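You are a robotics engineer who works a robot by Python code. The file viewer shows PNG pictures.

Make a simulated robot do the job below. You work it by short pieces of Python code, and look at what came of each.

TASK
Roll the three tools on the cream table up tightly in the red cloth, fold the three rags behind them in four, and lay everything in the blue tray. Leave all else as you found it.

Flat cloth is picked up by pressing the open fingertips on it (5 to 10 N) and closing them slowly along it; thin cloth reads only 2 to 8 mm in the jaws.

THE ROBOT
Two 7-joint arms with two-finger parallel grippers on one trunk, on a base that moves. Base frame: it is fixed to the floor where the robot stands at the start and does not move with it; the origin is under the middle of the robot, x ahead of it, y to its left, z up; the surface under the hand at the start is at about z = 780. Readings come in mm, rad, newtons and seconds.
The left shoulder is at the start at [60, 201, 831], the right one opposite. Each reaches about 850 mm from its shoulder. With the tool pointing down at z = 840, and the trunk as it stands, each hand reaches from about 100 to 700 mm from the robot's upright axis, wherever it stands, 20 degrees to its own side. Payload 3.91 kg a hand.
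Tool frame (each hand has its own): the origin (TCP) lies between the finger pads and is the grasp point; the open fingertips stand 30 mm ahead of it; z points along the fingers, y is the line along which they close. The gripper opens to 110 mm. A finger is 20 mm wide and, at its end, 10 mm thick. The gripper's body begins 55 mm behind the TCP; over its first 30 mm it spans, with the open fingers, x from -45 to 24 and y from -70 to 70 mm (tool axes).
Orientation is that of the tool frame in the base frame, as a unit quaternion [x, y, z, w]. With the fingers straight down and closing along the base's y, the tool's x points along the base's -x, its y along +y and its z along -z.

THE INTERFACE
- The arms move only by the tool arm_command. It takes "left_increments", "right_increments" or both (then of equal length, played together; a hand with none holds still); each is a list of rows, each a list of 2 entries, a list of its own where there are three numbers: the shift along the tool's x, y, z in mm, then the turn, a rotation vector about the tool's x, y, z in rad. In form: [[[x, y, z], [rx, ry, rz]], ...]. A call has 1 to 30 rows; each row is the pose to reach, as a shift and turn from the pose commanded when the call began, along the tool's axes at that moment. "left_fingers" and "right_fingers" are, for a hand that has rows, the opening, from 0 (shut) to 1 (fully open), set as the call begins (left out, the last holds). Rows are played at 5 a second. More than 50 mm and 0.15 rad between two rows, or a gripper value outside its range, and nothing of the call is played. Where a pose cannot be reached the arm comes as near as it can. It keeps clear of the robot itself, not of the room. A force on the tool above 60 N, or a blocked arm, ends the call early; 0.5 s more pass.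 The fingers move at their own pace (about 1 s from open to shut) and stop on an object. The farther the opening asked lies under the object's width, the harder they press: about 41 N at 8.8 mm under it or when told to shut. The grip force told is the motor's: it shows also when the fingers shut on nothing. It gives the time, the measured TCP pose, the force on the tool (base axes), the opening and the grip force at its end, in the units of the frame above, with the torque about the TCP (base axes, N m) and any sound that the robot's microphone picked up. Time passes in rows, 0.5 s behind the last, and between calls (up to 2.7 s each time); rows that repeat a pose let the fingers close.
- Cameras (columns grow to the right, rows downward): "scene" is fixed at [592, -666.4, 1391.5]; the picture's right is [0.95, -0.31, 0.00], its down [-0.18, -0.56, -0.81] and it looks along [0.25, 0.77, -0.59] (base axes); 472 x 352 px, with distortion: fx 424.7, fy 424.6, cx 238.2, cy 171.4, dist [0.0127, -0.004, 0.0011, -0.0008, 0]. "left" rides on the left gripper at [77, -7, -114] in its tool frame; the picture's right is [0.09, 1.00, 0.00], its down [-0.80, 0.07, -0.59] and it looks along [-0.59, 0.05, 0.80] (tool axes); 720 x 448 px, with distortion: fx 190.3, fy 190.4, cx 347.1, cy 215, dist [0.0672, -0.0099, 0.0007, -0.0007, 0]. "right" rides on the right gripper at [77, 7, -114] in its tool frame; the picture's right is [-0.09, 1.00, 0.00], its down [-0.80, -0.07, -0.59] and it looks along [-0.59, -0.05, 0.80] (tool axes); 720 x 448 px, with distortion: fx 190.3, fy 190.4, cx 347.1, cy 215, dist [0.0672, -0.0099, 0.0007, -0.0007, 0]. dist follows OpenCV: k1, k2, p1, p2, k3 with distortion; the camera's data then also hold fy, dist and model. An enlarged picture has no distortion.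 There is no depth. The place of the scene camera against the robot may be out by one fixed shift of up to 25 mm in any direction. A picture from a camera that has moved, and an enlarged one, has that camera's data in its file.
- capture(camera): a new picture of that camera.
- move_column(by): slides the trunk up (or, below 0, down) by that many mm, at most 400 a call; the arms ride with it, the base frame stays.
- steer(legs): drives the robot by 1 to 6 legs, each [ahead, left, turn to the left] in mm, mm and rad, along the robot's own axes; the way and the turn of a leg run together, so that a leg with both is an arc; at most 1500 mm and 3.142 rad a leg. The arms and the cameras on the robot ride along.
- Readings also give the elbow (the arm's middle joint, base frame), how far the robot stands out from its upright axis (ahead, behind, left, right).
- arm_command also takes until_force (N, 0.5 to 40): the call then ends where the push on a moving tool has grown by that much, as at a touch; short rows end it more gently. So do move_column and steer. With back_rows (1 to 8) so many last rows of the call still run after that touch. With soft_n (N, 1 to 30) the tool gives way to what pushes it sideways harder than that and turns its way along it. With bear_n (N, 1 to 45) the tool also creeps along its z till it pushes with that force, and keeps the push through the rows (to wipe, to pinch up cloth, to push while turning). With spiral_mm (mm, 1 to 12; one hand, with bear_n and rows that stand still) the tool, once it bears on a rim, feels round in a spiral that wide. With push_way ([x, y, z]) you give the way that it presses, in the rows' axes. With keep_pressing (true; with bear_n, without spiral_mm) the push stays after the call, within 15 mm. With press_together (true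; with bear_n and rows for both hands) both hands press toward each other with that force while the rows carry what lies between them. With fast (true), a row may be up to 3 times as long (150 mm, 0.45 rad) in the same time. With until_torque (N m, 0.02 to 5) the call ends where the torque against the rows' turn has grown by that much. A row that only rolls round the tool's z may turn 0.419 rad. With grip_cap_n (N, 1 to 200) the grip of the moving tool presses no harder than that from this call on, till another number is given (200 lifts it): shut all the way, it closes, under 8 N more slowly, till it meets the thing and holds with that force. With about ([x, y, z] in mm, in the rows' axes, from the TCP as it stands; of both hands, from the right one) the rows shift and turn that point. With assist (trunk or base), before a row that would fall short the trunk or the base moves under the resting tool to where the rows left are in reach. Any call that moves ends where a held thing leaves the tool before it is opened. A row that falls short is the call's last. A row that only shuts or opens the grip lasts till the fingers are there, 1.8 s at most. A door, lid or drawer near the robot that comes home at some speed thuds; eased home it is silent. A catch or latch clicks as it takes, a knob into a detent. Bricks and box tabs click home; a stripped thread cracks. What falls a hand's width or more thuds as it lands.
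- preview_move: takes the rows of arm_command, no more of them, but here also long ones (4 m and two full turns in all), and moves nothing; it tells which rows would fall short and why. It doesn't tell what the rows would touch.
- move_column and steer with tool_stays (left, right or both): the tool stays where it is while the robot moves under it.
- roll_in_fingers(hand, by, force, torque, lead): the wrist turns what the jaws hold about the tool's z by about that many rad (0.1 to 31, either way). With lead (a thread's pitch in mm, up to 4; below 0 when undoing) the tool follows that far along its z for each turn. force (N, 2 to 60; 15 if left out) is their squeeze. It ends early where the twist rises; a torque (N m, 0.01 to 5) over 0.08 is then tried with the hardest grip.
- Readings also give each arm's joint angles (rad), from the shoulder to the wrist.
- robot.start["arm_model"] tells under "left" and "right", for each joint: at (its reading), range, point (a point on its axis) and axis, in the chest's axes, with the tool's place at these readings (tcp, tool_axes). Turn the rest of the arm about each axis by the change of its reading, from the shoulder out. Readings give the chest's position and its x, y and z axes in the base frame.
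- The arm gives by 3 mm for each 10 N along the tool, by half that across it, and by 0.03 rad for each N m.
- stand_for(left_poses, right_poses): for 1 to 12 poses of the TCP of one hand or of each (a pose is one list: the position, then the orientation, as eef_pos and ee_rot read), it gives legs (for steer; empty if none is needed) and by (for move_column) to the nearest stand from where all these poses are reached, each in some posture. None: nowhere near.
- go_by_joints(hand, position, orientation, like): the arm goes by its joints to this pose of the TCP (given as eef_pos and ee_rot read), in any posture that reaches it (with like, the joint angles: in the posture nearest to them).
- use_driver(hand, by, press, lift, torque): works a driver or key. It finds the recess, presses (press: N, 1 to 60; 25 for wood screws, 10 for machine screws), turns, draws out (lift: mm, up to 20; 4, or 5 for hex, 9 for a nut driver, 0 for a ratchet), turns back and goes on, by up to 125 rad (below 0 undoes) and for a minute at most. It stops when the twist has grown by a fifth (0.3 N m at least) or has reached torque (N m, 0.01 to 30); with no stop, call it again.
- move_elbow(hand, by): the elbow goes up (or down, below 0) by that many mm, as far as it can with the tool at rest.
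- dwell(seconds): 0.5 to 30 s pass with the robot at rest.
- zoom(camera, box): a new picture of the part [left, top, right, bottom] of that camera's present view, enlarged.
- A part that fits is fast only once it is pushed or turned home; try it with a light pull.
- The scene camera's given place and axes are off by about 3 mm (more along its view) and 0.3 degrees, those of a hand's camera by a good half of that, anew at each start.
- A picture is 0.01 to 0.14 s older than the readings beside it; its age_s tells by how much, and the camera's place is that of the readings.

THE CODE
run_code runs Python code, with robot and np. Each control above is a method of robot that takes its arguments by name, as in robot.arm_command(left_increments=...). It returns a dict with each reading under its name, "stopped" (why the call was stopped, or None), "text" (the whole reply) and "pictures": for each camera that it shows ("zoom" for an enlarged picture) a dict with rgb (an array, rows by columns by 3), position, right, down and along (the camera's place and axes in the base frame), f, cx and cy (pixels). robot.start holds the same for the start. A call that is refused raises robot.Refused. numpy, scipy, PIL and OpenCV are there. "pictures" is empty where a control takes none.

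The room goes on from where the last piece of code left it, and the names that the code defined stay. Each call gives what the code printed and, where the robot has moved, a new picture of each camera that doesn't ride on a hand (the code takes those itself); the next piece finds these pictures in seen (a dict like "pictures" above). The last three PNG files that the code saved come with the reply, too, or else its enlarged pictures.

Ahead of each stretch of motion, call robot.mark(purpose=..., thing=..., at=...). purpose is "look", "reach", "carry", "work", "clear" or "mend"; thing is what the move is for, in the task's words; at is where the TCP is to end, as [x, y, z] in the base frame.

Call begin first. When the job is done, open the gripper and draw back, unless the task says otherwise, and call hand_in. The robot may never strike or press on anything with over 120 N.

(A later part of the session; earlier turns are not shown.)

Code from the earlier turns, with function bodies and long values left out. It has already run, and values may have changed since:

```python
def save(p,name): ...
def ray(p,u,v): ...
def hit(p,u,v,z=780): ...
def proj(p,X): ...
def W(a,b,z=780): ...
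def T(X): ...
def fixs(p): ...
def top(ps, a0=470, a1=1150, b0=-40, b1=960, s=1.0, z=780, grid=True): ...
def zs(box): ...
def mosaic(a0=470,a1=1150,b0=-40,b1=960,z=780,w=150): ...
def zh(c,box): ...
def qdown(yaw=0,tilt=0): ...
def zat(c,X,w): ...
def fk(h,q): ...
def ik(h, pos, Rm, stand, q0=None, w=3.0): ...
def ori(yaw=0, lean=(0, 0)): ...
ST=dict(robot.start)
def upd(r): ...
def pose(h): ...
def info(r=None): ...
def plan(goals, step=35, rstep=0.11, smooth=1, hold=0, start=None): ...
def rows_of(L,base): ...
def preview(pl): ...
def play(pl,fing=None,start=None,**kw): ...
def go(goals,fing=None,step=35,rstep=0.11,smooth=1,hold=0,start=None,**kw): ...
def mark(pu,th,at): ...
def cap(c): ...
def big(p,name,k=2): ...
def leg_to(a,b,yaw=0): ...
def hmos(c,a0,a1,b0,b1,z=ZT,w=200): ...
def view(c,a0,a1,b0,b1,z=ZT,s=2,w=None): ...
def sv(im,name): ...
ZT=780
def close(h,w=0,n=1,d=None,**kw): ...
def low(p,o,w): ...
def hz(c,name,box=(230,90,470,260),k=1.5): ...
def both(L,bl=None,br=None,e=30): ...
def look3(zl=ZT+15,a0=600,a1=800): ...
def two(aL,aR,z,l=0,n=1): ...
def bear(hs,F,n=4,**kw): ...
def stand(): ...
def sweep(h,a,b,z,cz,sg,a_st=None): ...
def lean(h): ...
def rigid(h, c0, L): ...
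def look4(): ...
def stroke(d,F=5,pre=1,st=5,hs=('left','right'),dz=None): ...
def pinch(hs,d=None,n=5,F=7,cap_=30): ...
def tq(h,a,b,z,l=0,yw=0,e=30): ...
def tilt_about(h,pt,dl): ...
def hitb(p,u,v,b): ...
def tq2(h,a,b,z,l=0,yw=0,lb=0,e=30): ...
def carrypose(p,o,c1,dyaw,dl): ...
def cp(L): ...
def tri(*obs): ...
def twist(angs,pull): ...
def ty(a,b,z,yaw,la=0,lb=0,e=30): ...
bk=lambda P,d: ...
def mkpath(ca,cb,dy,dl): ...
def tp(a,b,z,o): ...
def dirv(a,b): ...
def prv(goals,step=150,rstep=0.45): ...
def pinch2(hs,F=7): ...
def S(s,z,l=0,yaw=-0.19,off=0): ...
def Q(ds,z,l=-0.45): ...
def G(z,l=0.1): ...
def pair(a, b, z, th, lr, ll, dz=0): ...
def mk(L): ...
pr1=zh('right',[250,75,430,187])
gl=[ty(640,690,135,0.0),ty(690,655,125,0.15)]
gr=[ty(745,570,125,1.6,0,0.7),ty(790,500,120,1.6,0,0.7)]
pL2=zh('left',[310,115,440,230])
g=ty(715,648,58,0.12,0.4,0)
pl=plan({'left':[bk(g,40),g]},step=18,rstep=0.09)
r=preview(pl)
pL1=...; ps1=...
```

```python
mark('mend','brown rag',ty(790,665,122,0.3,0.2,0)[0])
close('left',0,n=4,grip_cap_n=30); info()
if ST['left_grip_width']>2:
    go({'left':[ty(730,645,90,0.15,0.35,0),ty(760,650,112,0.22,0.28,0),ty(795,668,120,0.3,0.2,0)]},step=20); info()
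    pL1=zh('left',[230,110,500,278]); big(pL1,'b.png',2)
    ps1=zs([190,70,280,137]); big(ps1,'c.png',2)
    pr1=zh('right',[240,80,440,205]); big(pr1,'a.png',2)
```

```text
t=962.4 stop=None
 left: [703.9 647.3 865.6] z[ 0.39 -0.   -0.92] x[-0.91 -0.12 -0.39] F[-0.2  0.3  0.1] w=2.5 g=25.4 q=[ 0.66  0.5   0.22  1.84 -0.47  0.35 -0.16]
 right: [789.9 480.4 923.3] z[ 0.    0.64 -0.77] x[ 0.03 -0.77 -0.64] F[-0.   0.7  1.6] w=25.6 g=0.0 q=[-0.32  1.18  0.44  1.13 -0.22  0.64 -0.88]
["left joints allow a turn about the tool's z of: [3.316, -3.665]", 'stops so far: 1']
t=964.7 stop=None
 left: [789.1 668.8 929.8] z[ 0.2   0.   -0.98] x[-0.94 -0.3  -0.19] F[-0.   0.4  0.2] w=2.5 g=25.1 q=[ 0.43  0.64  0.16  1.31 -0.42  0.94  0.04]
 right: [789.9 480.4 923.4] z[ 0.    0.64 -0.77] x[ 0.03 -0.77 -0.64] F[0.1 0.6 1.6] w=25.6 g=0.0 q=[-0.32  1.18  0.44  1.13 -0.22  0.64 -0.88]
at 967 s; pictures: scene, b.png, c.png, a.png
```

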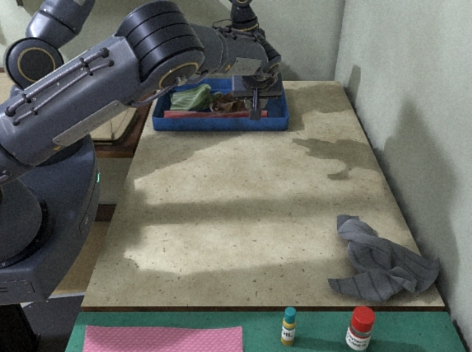

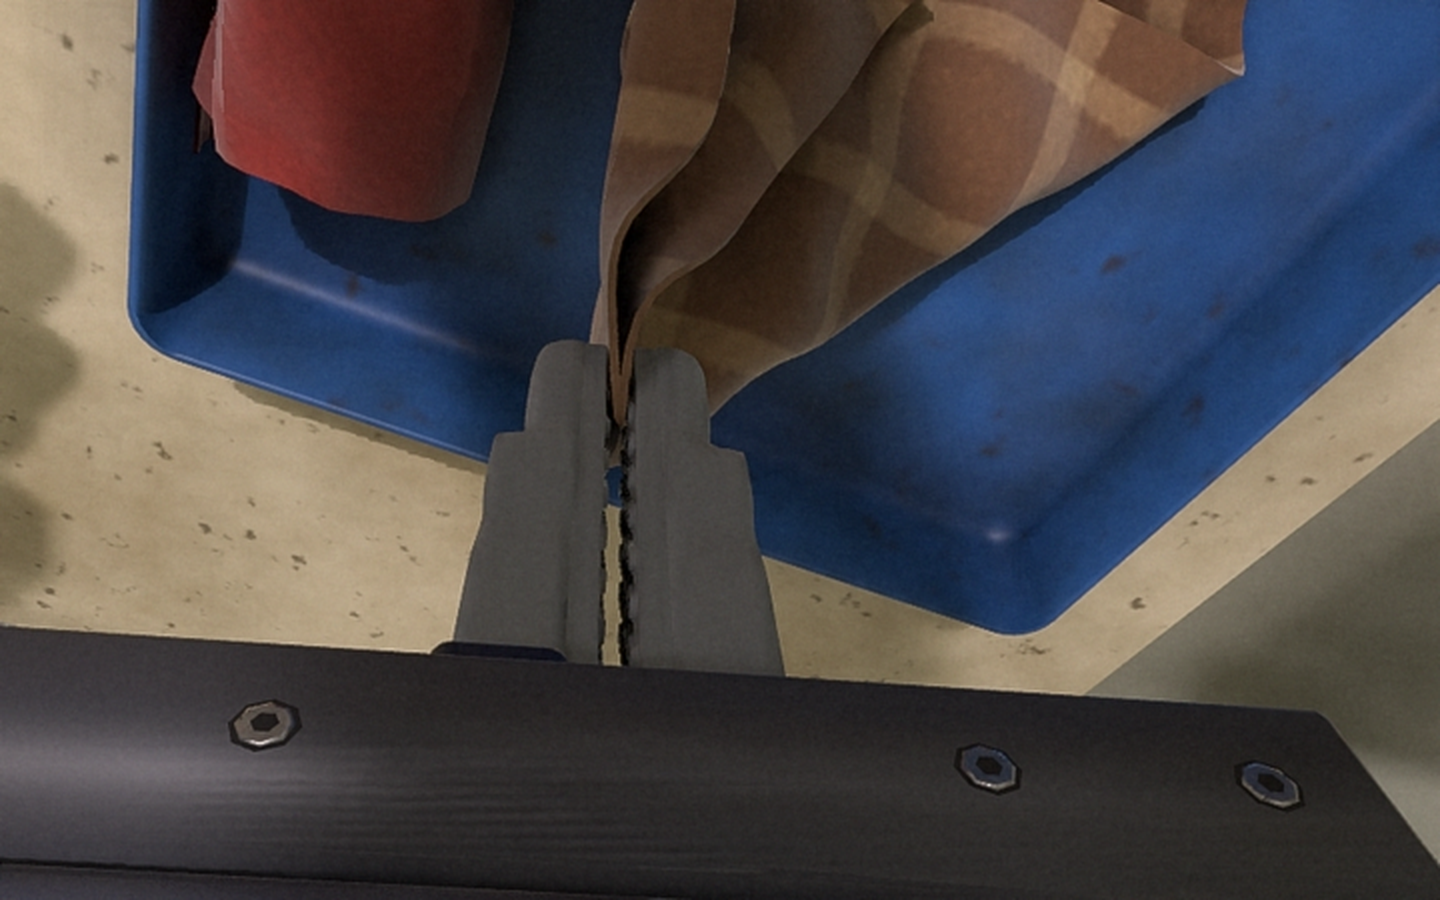

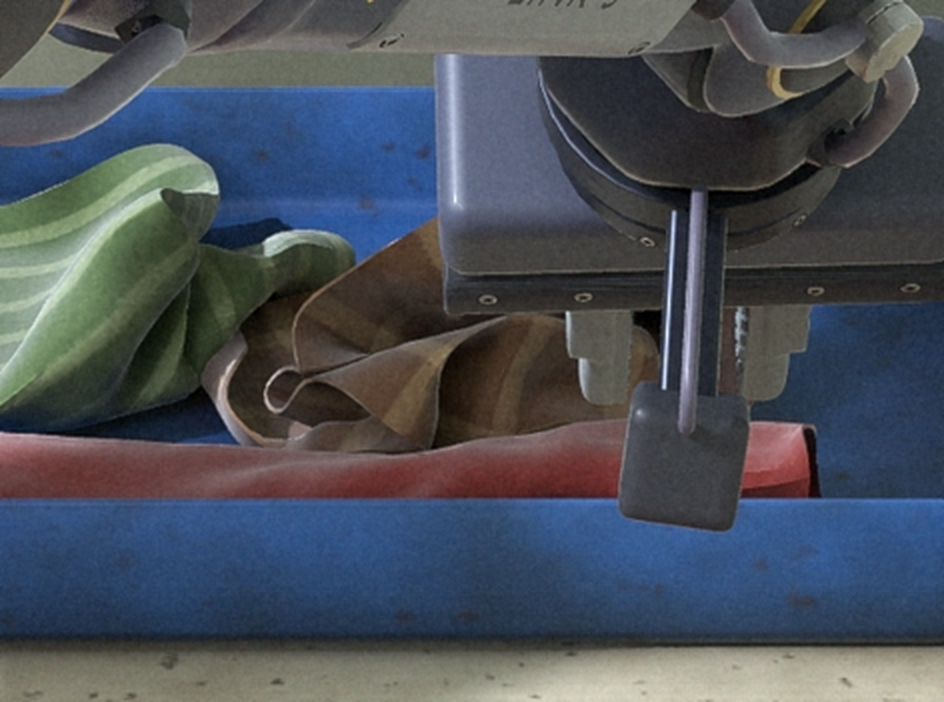

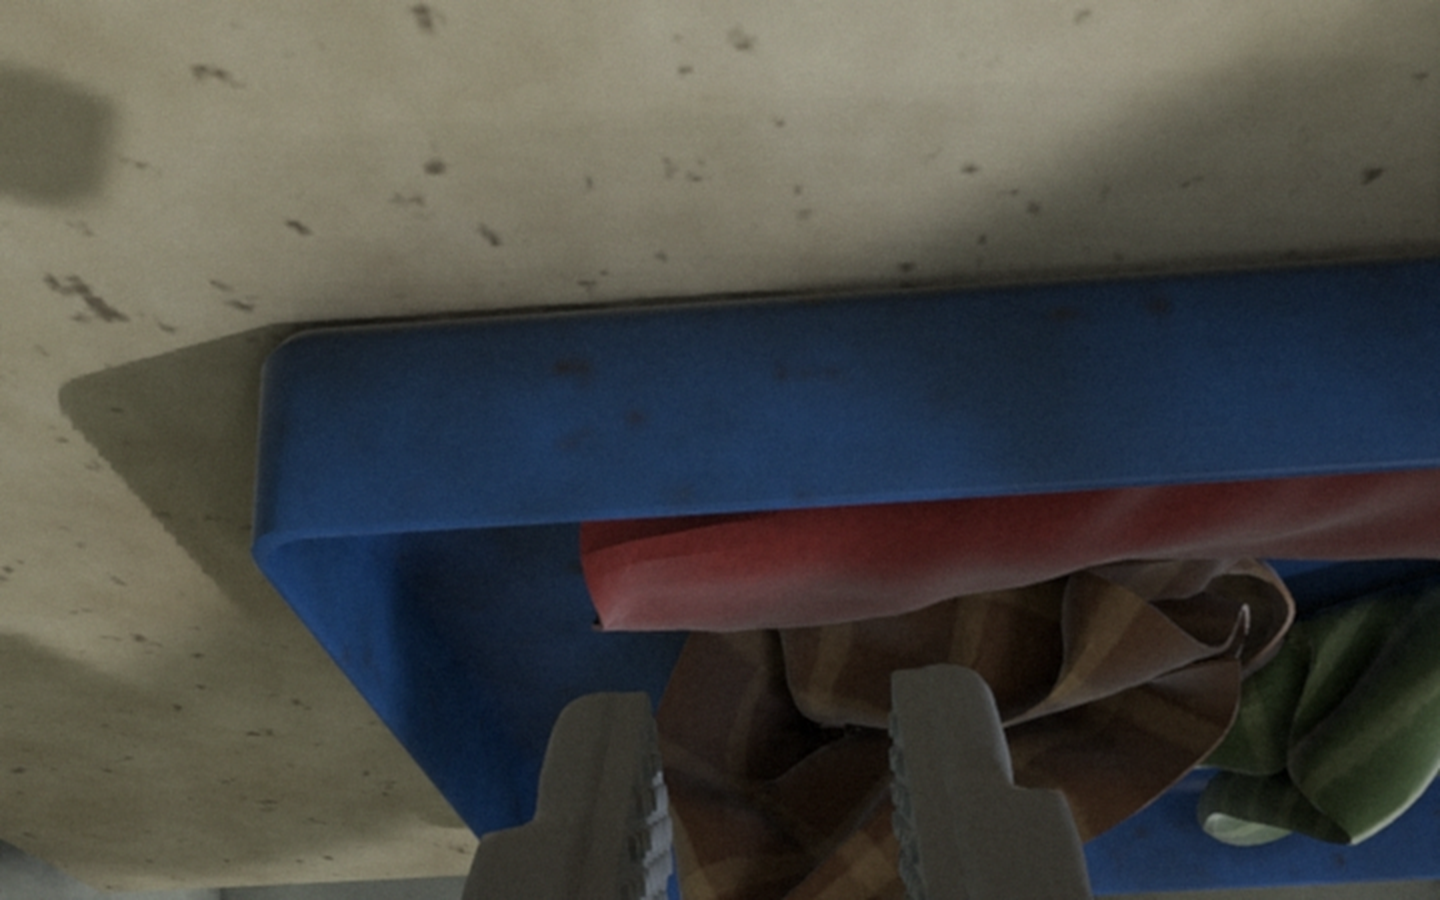

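```python
pL=cap('left'); big(pL,'a.png',2)
pL1=zh('left',[290,20,510,200]); big(pL1,'b.png',2)
pr1=zh('right',[310,140,440,235]); big(pr1,'c.png',2)
```

```text
at 968 s; pictures: a.png, b.png, c.png
```

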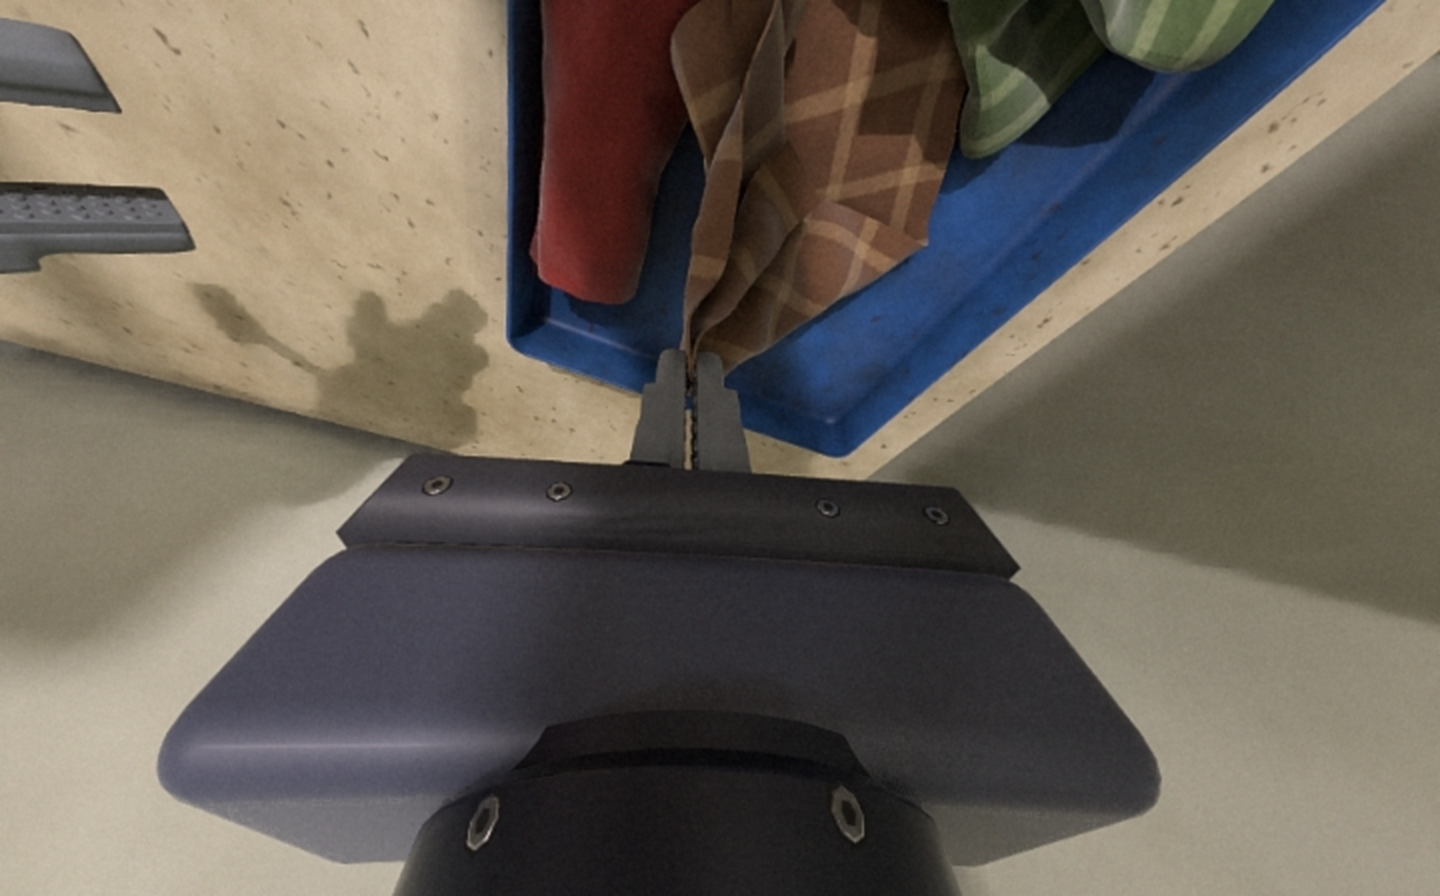

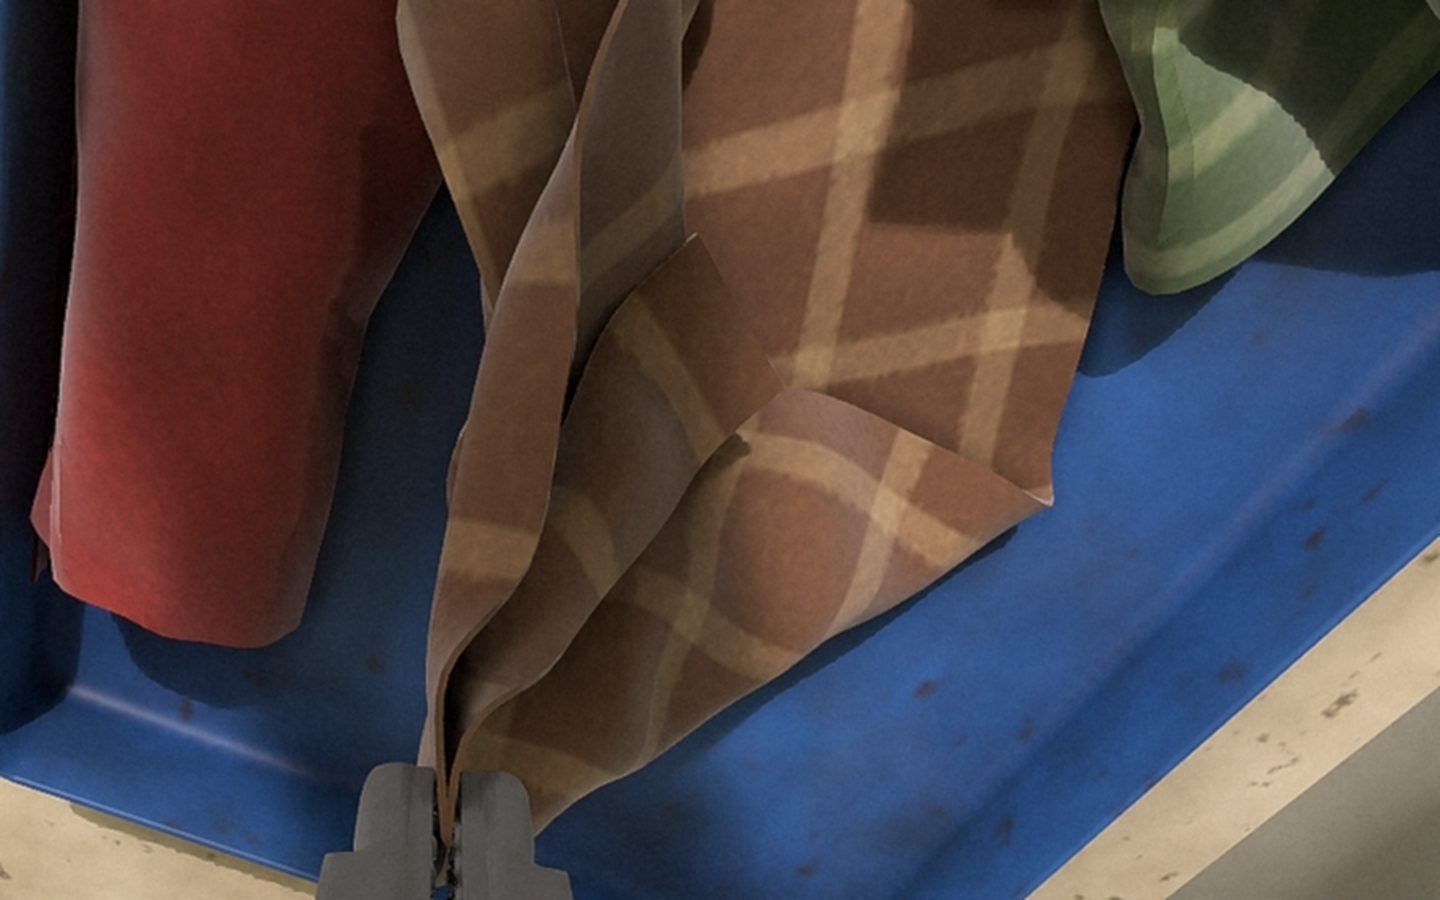

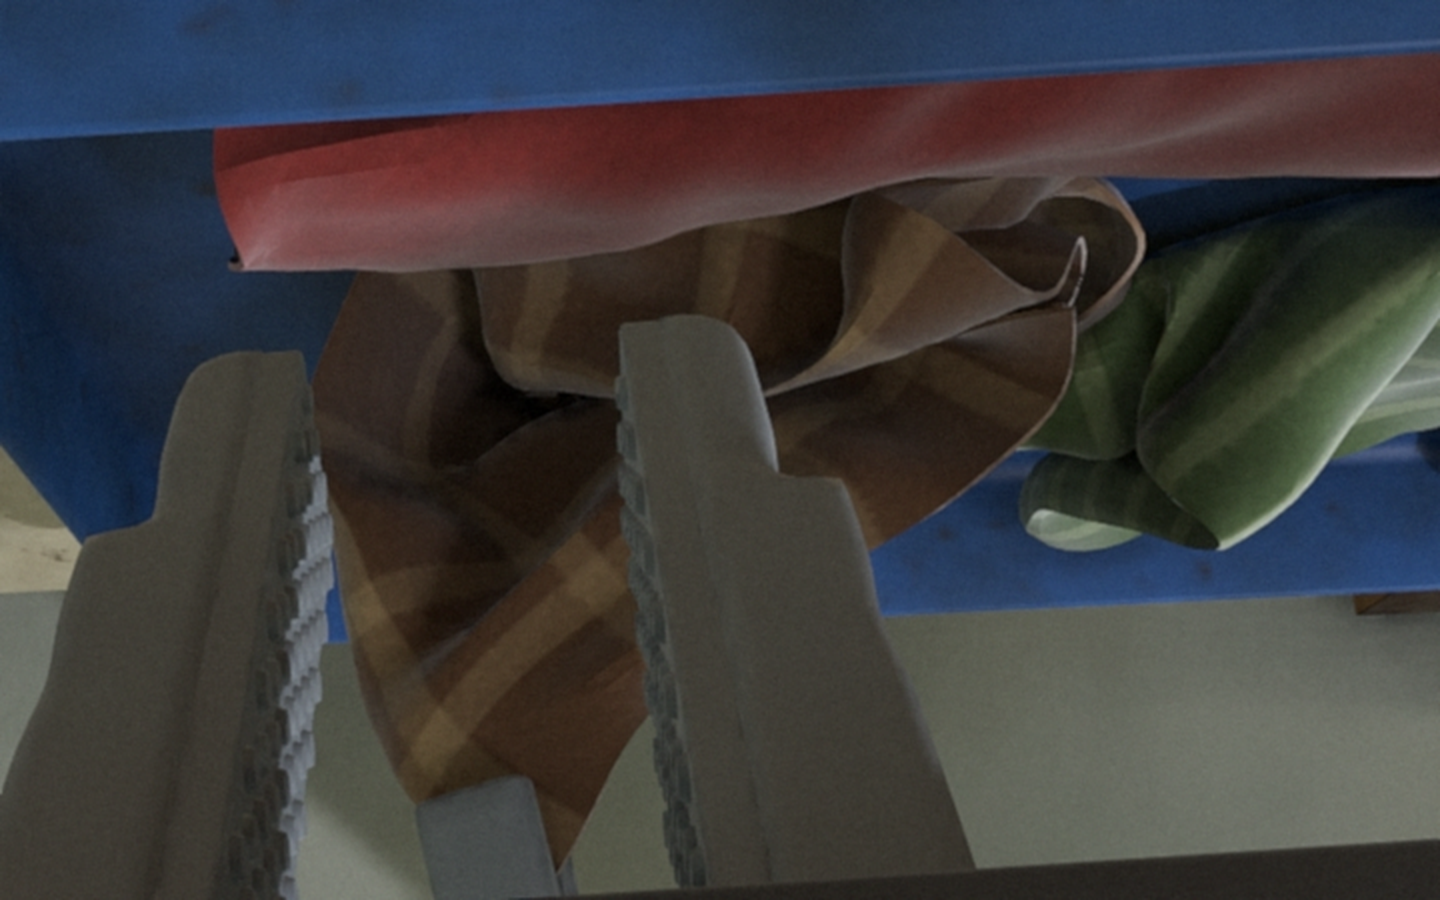

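```python
gl=[ty(835,685,115,0.33,0.15,0),ty(872,705,95,0.38,0.12,0.03),ty(898,720,72,0.4,0.15,0.05)]
pl=plan({'left':gl},step=20)
r=preview(pl)
if 'every row' in r['text']:
    mark('mend','brown rag',gl[-1][0]); play(pl); info()
    pL=cap('left'); big(pL,'a.png',2)
    ps1=zs([190,70,280,137]); big(ps1,'c.png',2)
    pr1=zh('right',[270,140,440,235]); big(pr1,'b.png',2)
```

```text
preview: every row is in reach
["left joints allow a turn about the tool's z of: [3.142, -3.142]", 'stops so far: 1']
t=970.7 stop=None
 left: [893.2 718.9 881.2] z[ 0.15  0.05 -0.99] x[-0.91 -0.39 -0.16] F[-0.1  0.1  0.1] w=2.5 g=24.9 q=[ 0.36  1.13  0.11  0.51 -0.43  1.25  0.02]
 right: [789.8 480.3 923.4] z[ 0.    0.64 -0.77] x[ 0.03 -0.77 -0.64] F[-0.2  0.6  2. ] w=25.6 g=0.0 q=[-0.32  1.18  0.44  1.13 -0.22  0.64 -0.88]
at 973 s; pictures: scene, a.png, c.png, b.png
```

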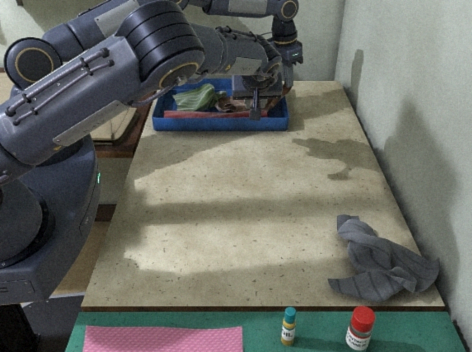

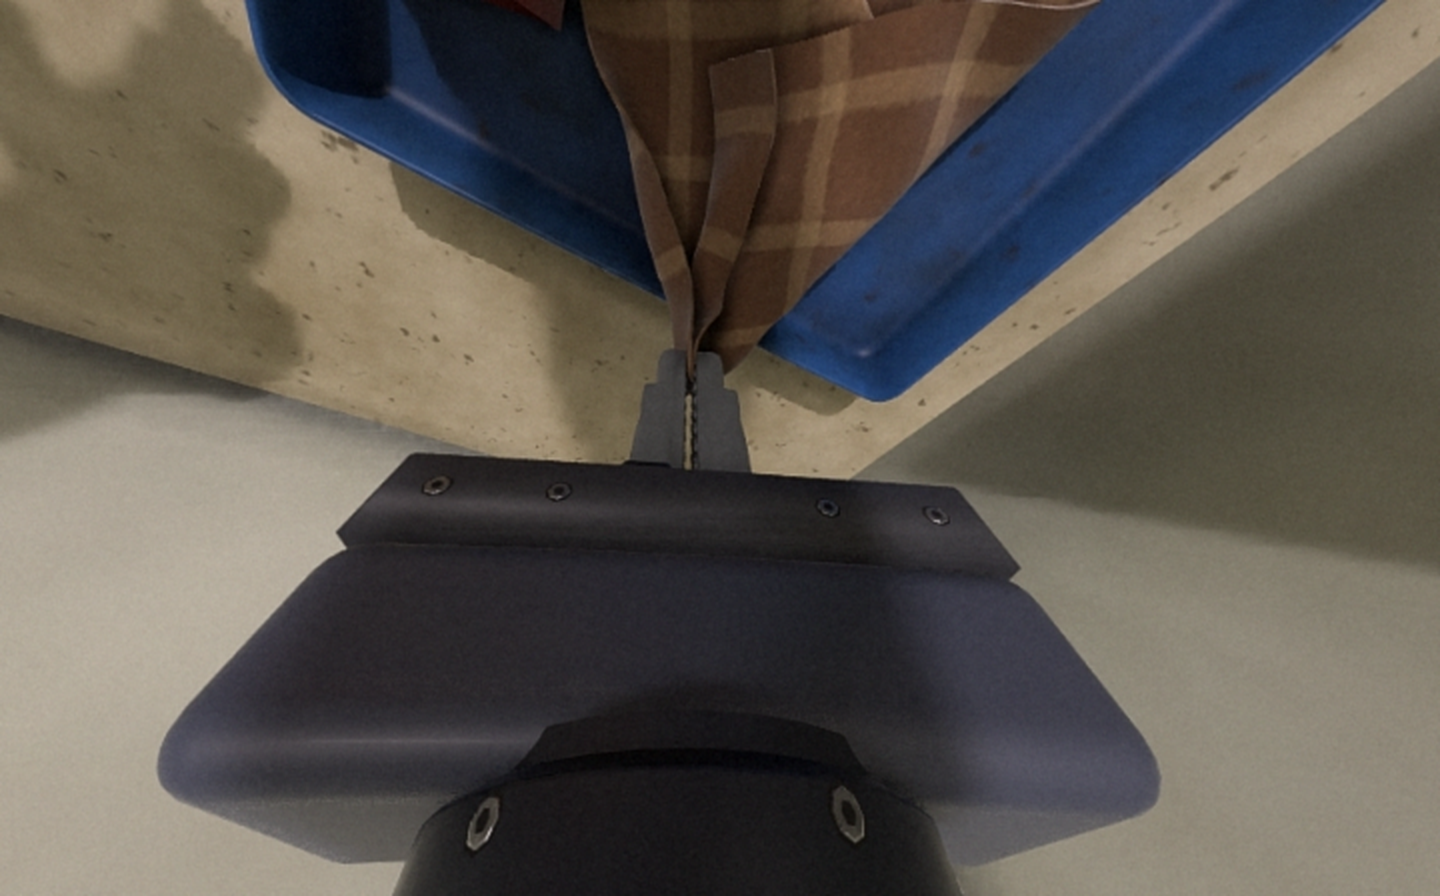

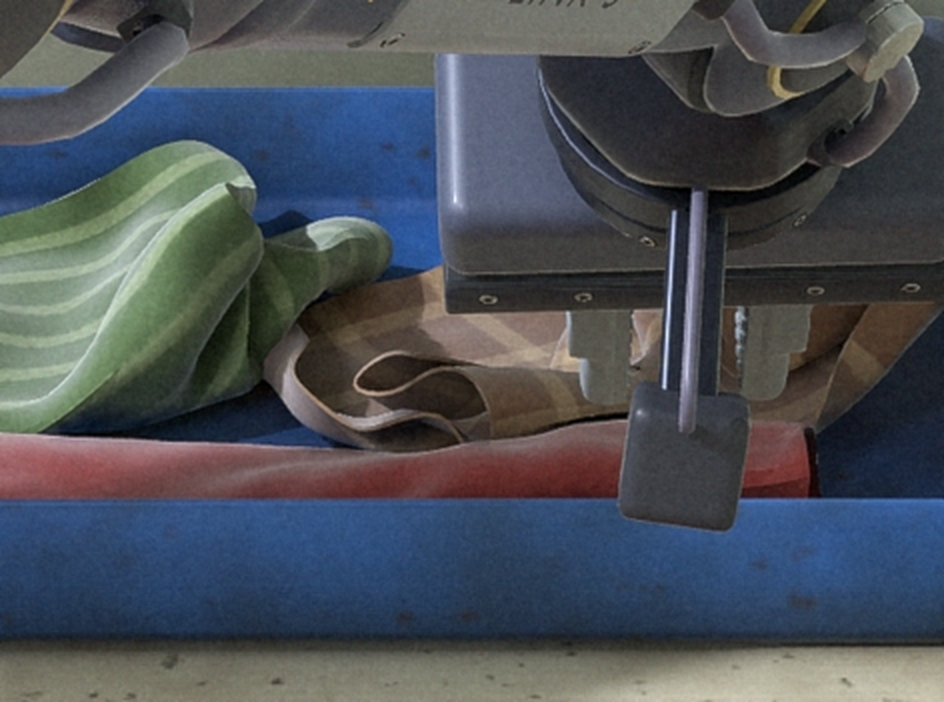

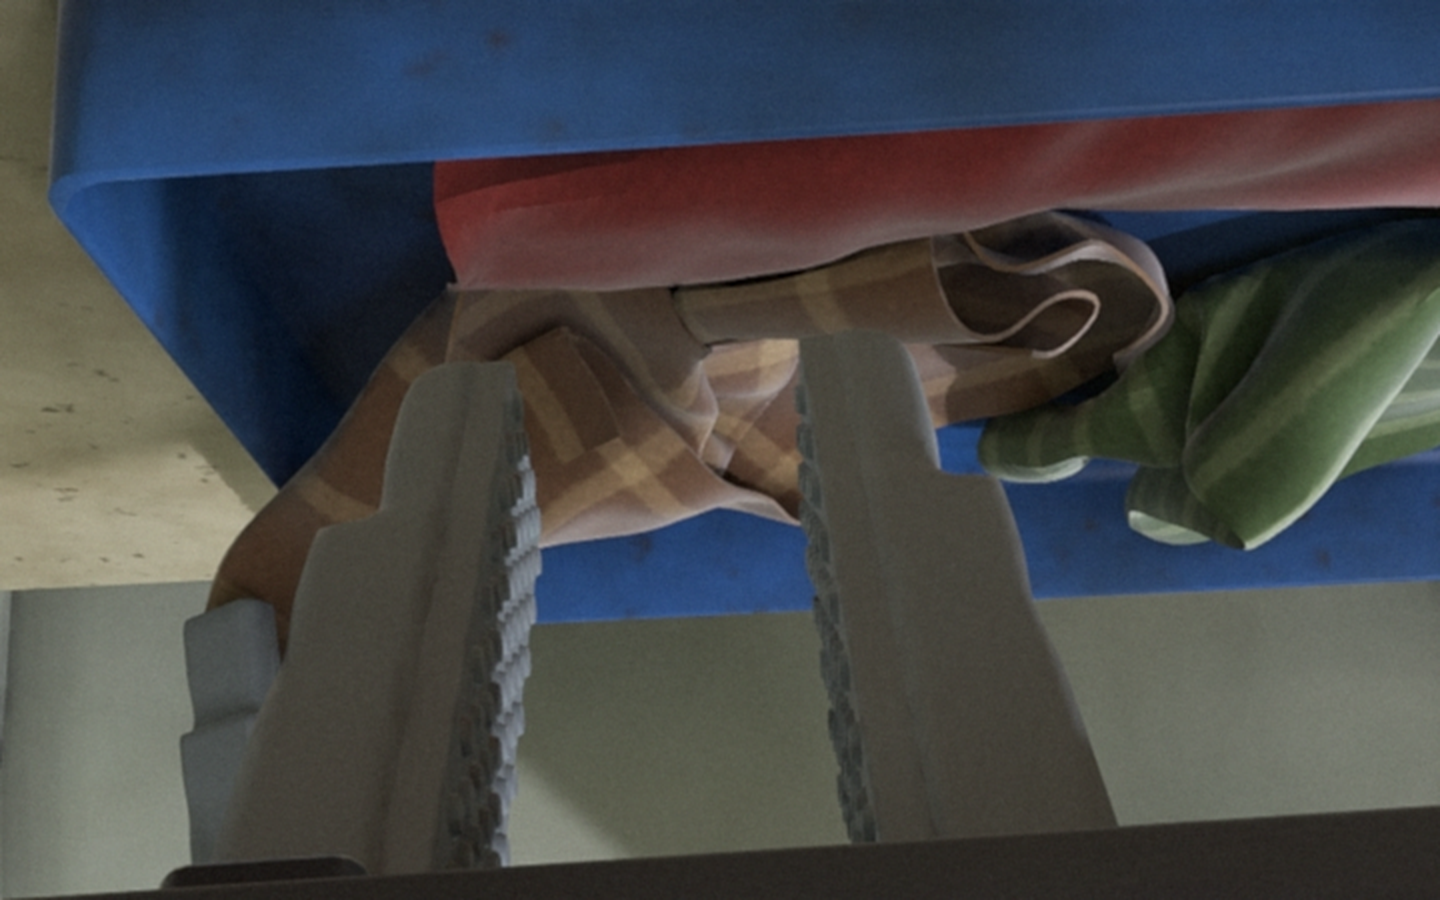

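```python
mark('mend','brown rag',ty(790,720,140,0.3)[0])
go({'left':[ty(897,720,60,0.4,0.15,0.05)]},step=20)
close('left',26,n=2)
go({'left':[ty(893,718,100,0.4,0.15,0.05),ty(850,715,135,0.3,0.1,0),ty(790,715,140,0.25,0.0,0)]},step=30); info()
pL=cap('left'); big(pL,'a.png',2)
pL1=zh('left',[255,20,495,220]); big(pL1,'b.png',2)
pr1=zh('right',[270,140,440,235]); big(pr1,'c.png',2)
```

```text
["left joints allow a turn about the tool's z of: [3.142, -3.142]", 'stops so far: 1']
["left joints allow a turn about the tool's z of: [2.967, -3.316]", 'stops so far: 1']
t=977.2 stop=None
 left: [789.1 715.3 950. ] z[ 0.  0. -1.] x[-0.97 -0.24 -0.  ] F[-0.2  0.4  0. ] w=25.4 g=0.2 q=[ 0.43  0.78  0.16  0.95 -0.46  1.32 -0.1 ]
 right: [789.9 480.4 923.3] z[ 0.    0.64 -0.77] x[ 0.03 -0.77 -0.64] F[0.  0.6 1.7] w=25.6 g=0.0 q=[-0.32  1.18  0.44  1.13 -0.22  0.64 -0.88]
at 977 s; pictures: scene, a.png, b.png, c.png
```

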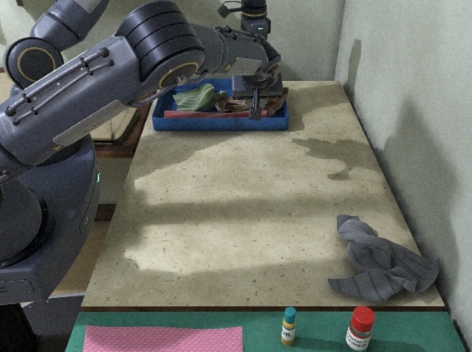

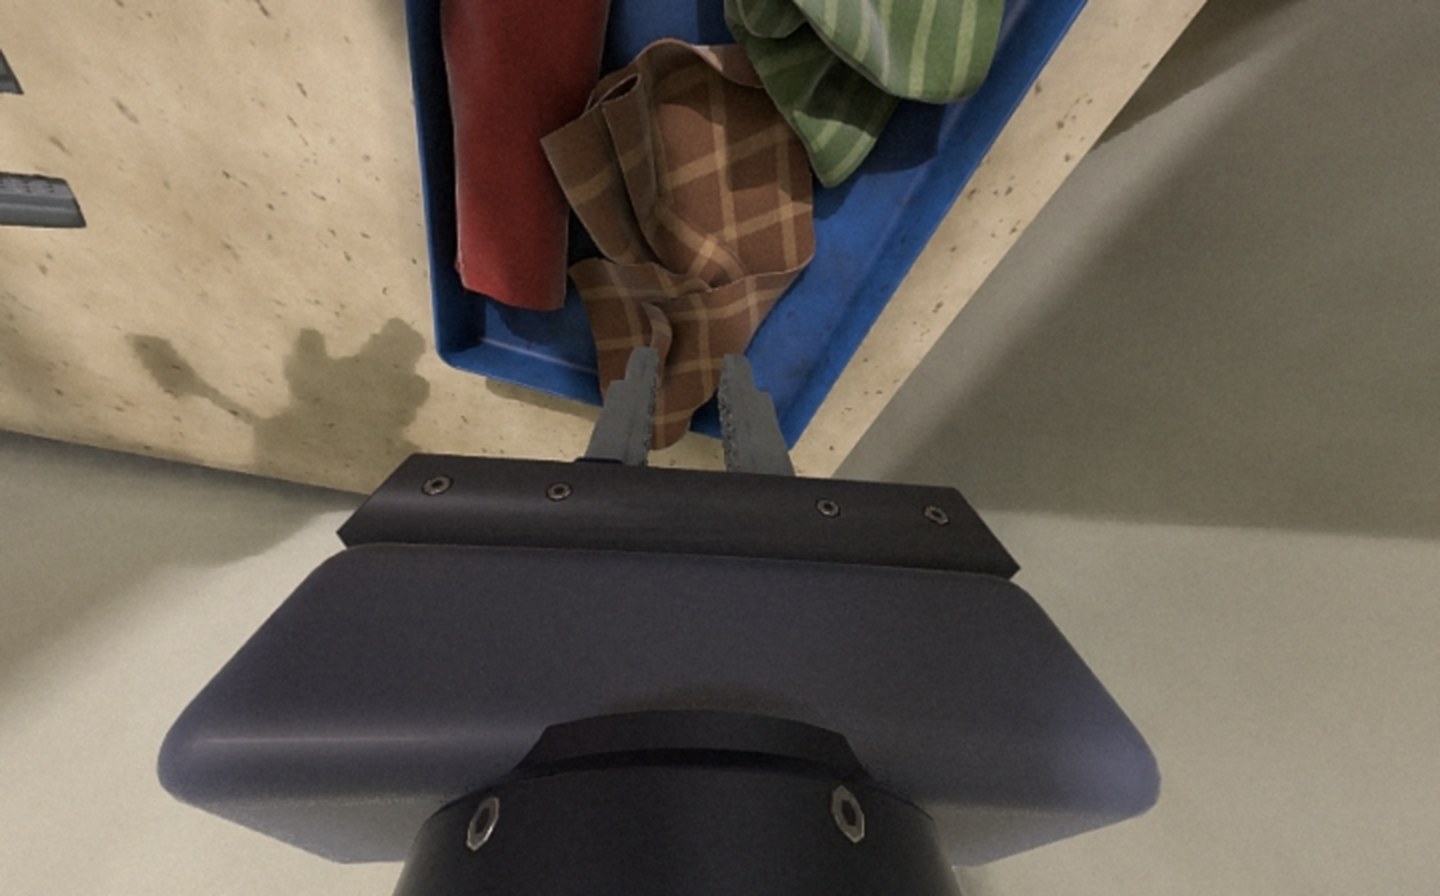

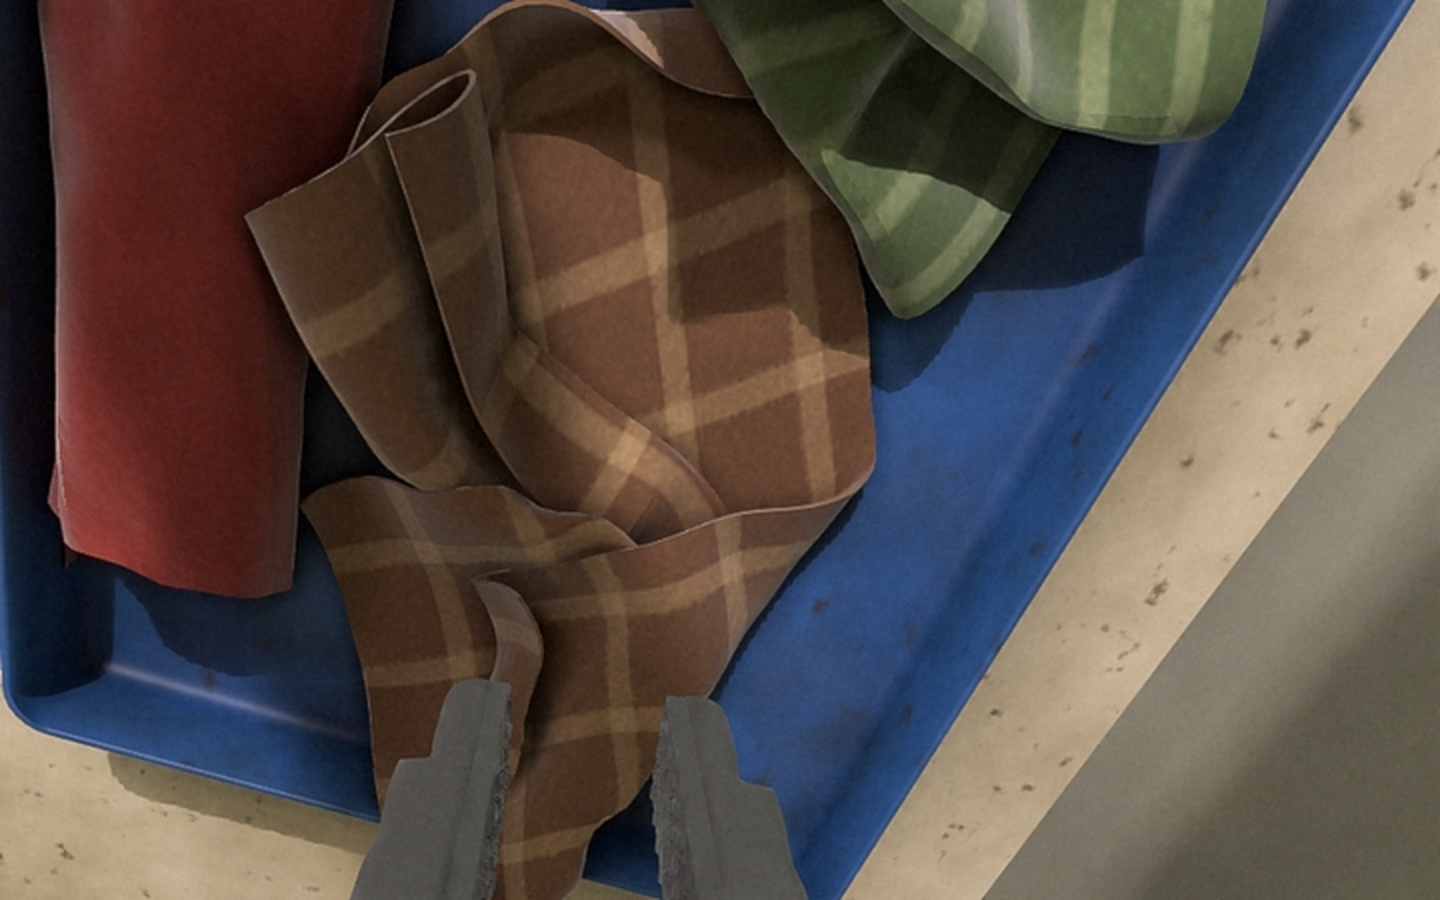

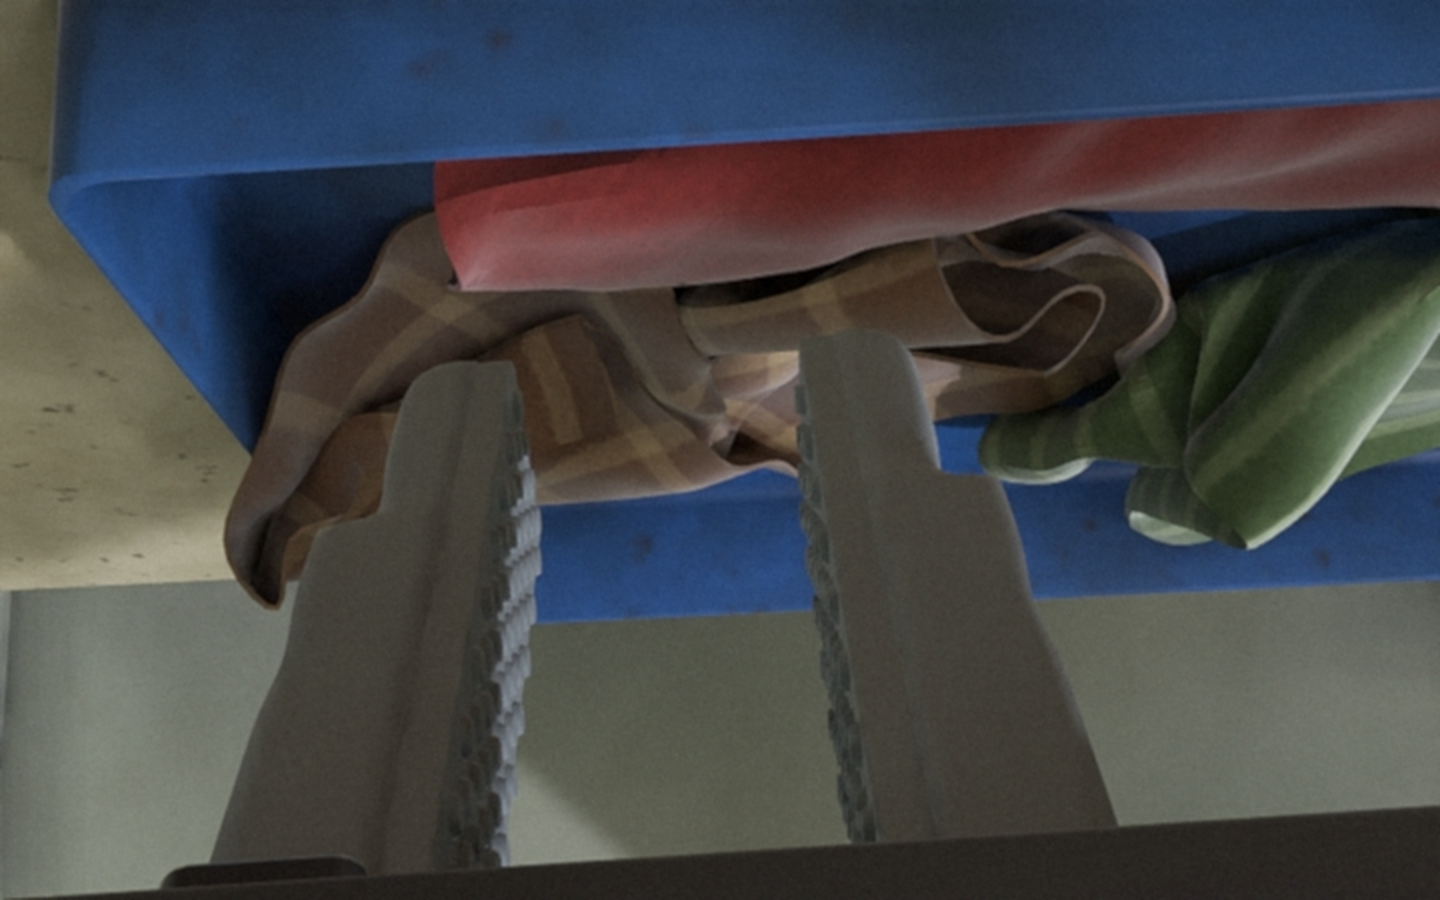

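```python
pL1b=zh('left',[262,10,392,110]); big(pL1b,'a.png',2)
pL1c=zh('left',[275,115,415,225]); big(pL1c,'b.png',2)
print('C4',tri((pL1,505/2,572/2),(pr1,582/2,315/2)),tri((pL1,476/2,578/2),(pr1,582/2,315/2)),tri((pL1,476/2,578/2),(pr1,480/2,358/2)))
print('C3',tri((pL1,303/2,503/2),(pr1,450/2,287/2)))
print('C2',tri((pL1,388/2,135/2),(pr1,1045/2,372/2)))
print('NB',tri((pL1,247/2,215/2),(pr1,985/2,335/2)),tri((pL1,247/2,215/2),(pr1,935/2,238/2)))
print('loop',tri((pL1,470/2,75/2),(pr1,1095/2,290/2)))
for n,(u,v) in dict(M=(872,470),sp=(420,490),Mp=(630,545),kn=(755,98)).items():
    print(n,[T(hit(pL1,u/2,v/2,ZT+z)).round(0)[:2] for z in(5,20,35)])
im=view('left',620,920,600,860,z=ZT+15,s=3); sv(im,'c.png')
```

```text
C4 (array([810.6, 693. ,  10.3]), array([1.8, 1.8])) (array([811.7, 685.1,  14.8]), array([0., 0.])) (array([823.2, 685.4,  19.6]), array([12.5, 12.5]))
C3 (array([818.9, 634.8,  27.4]), array([15.2, 15.2]))
C2 (array([718.5, 646.4,  51.1]), array([0.1, 0.1]))
NB (array([737.4, 621.6,  54.7]), array([3.2, 3.2])) (array([742.5, 617.1,  37. ]), array([0., 0.]))
loop (array([703.8, 657. ,  29. ]), array([0.7, 0.7]))
M [array([747., 785.]), array([745., 780.]), array([744., 775.])]
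sp [array([796., 663.]), array([791., 664.]), array([787., 666.])]
Mp [array([790., 727.]), array([786., 725.]), array([782., 723.])]
kn [array([684., 718.]), array([686., 717.]), array([687., 715.])]
at 977 s; pictures: a.png, b.png, c.png
```

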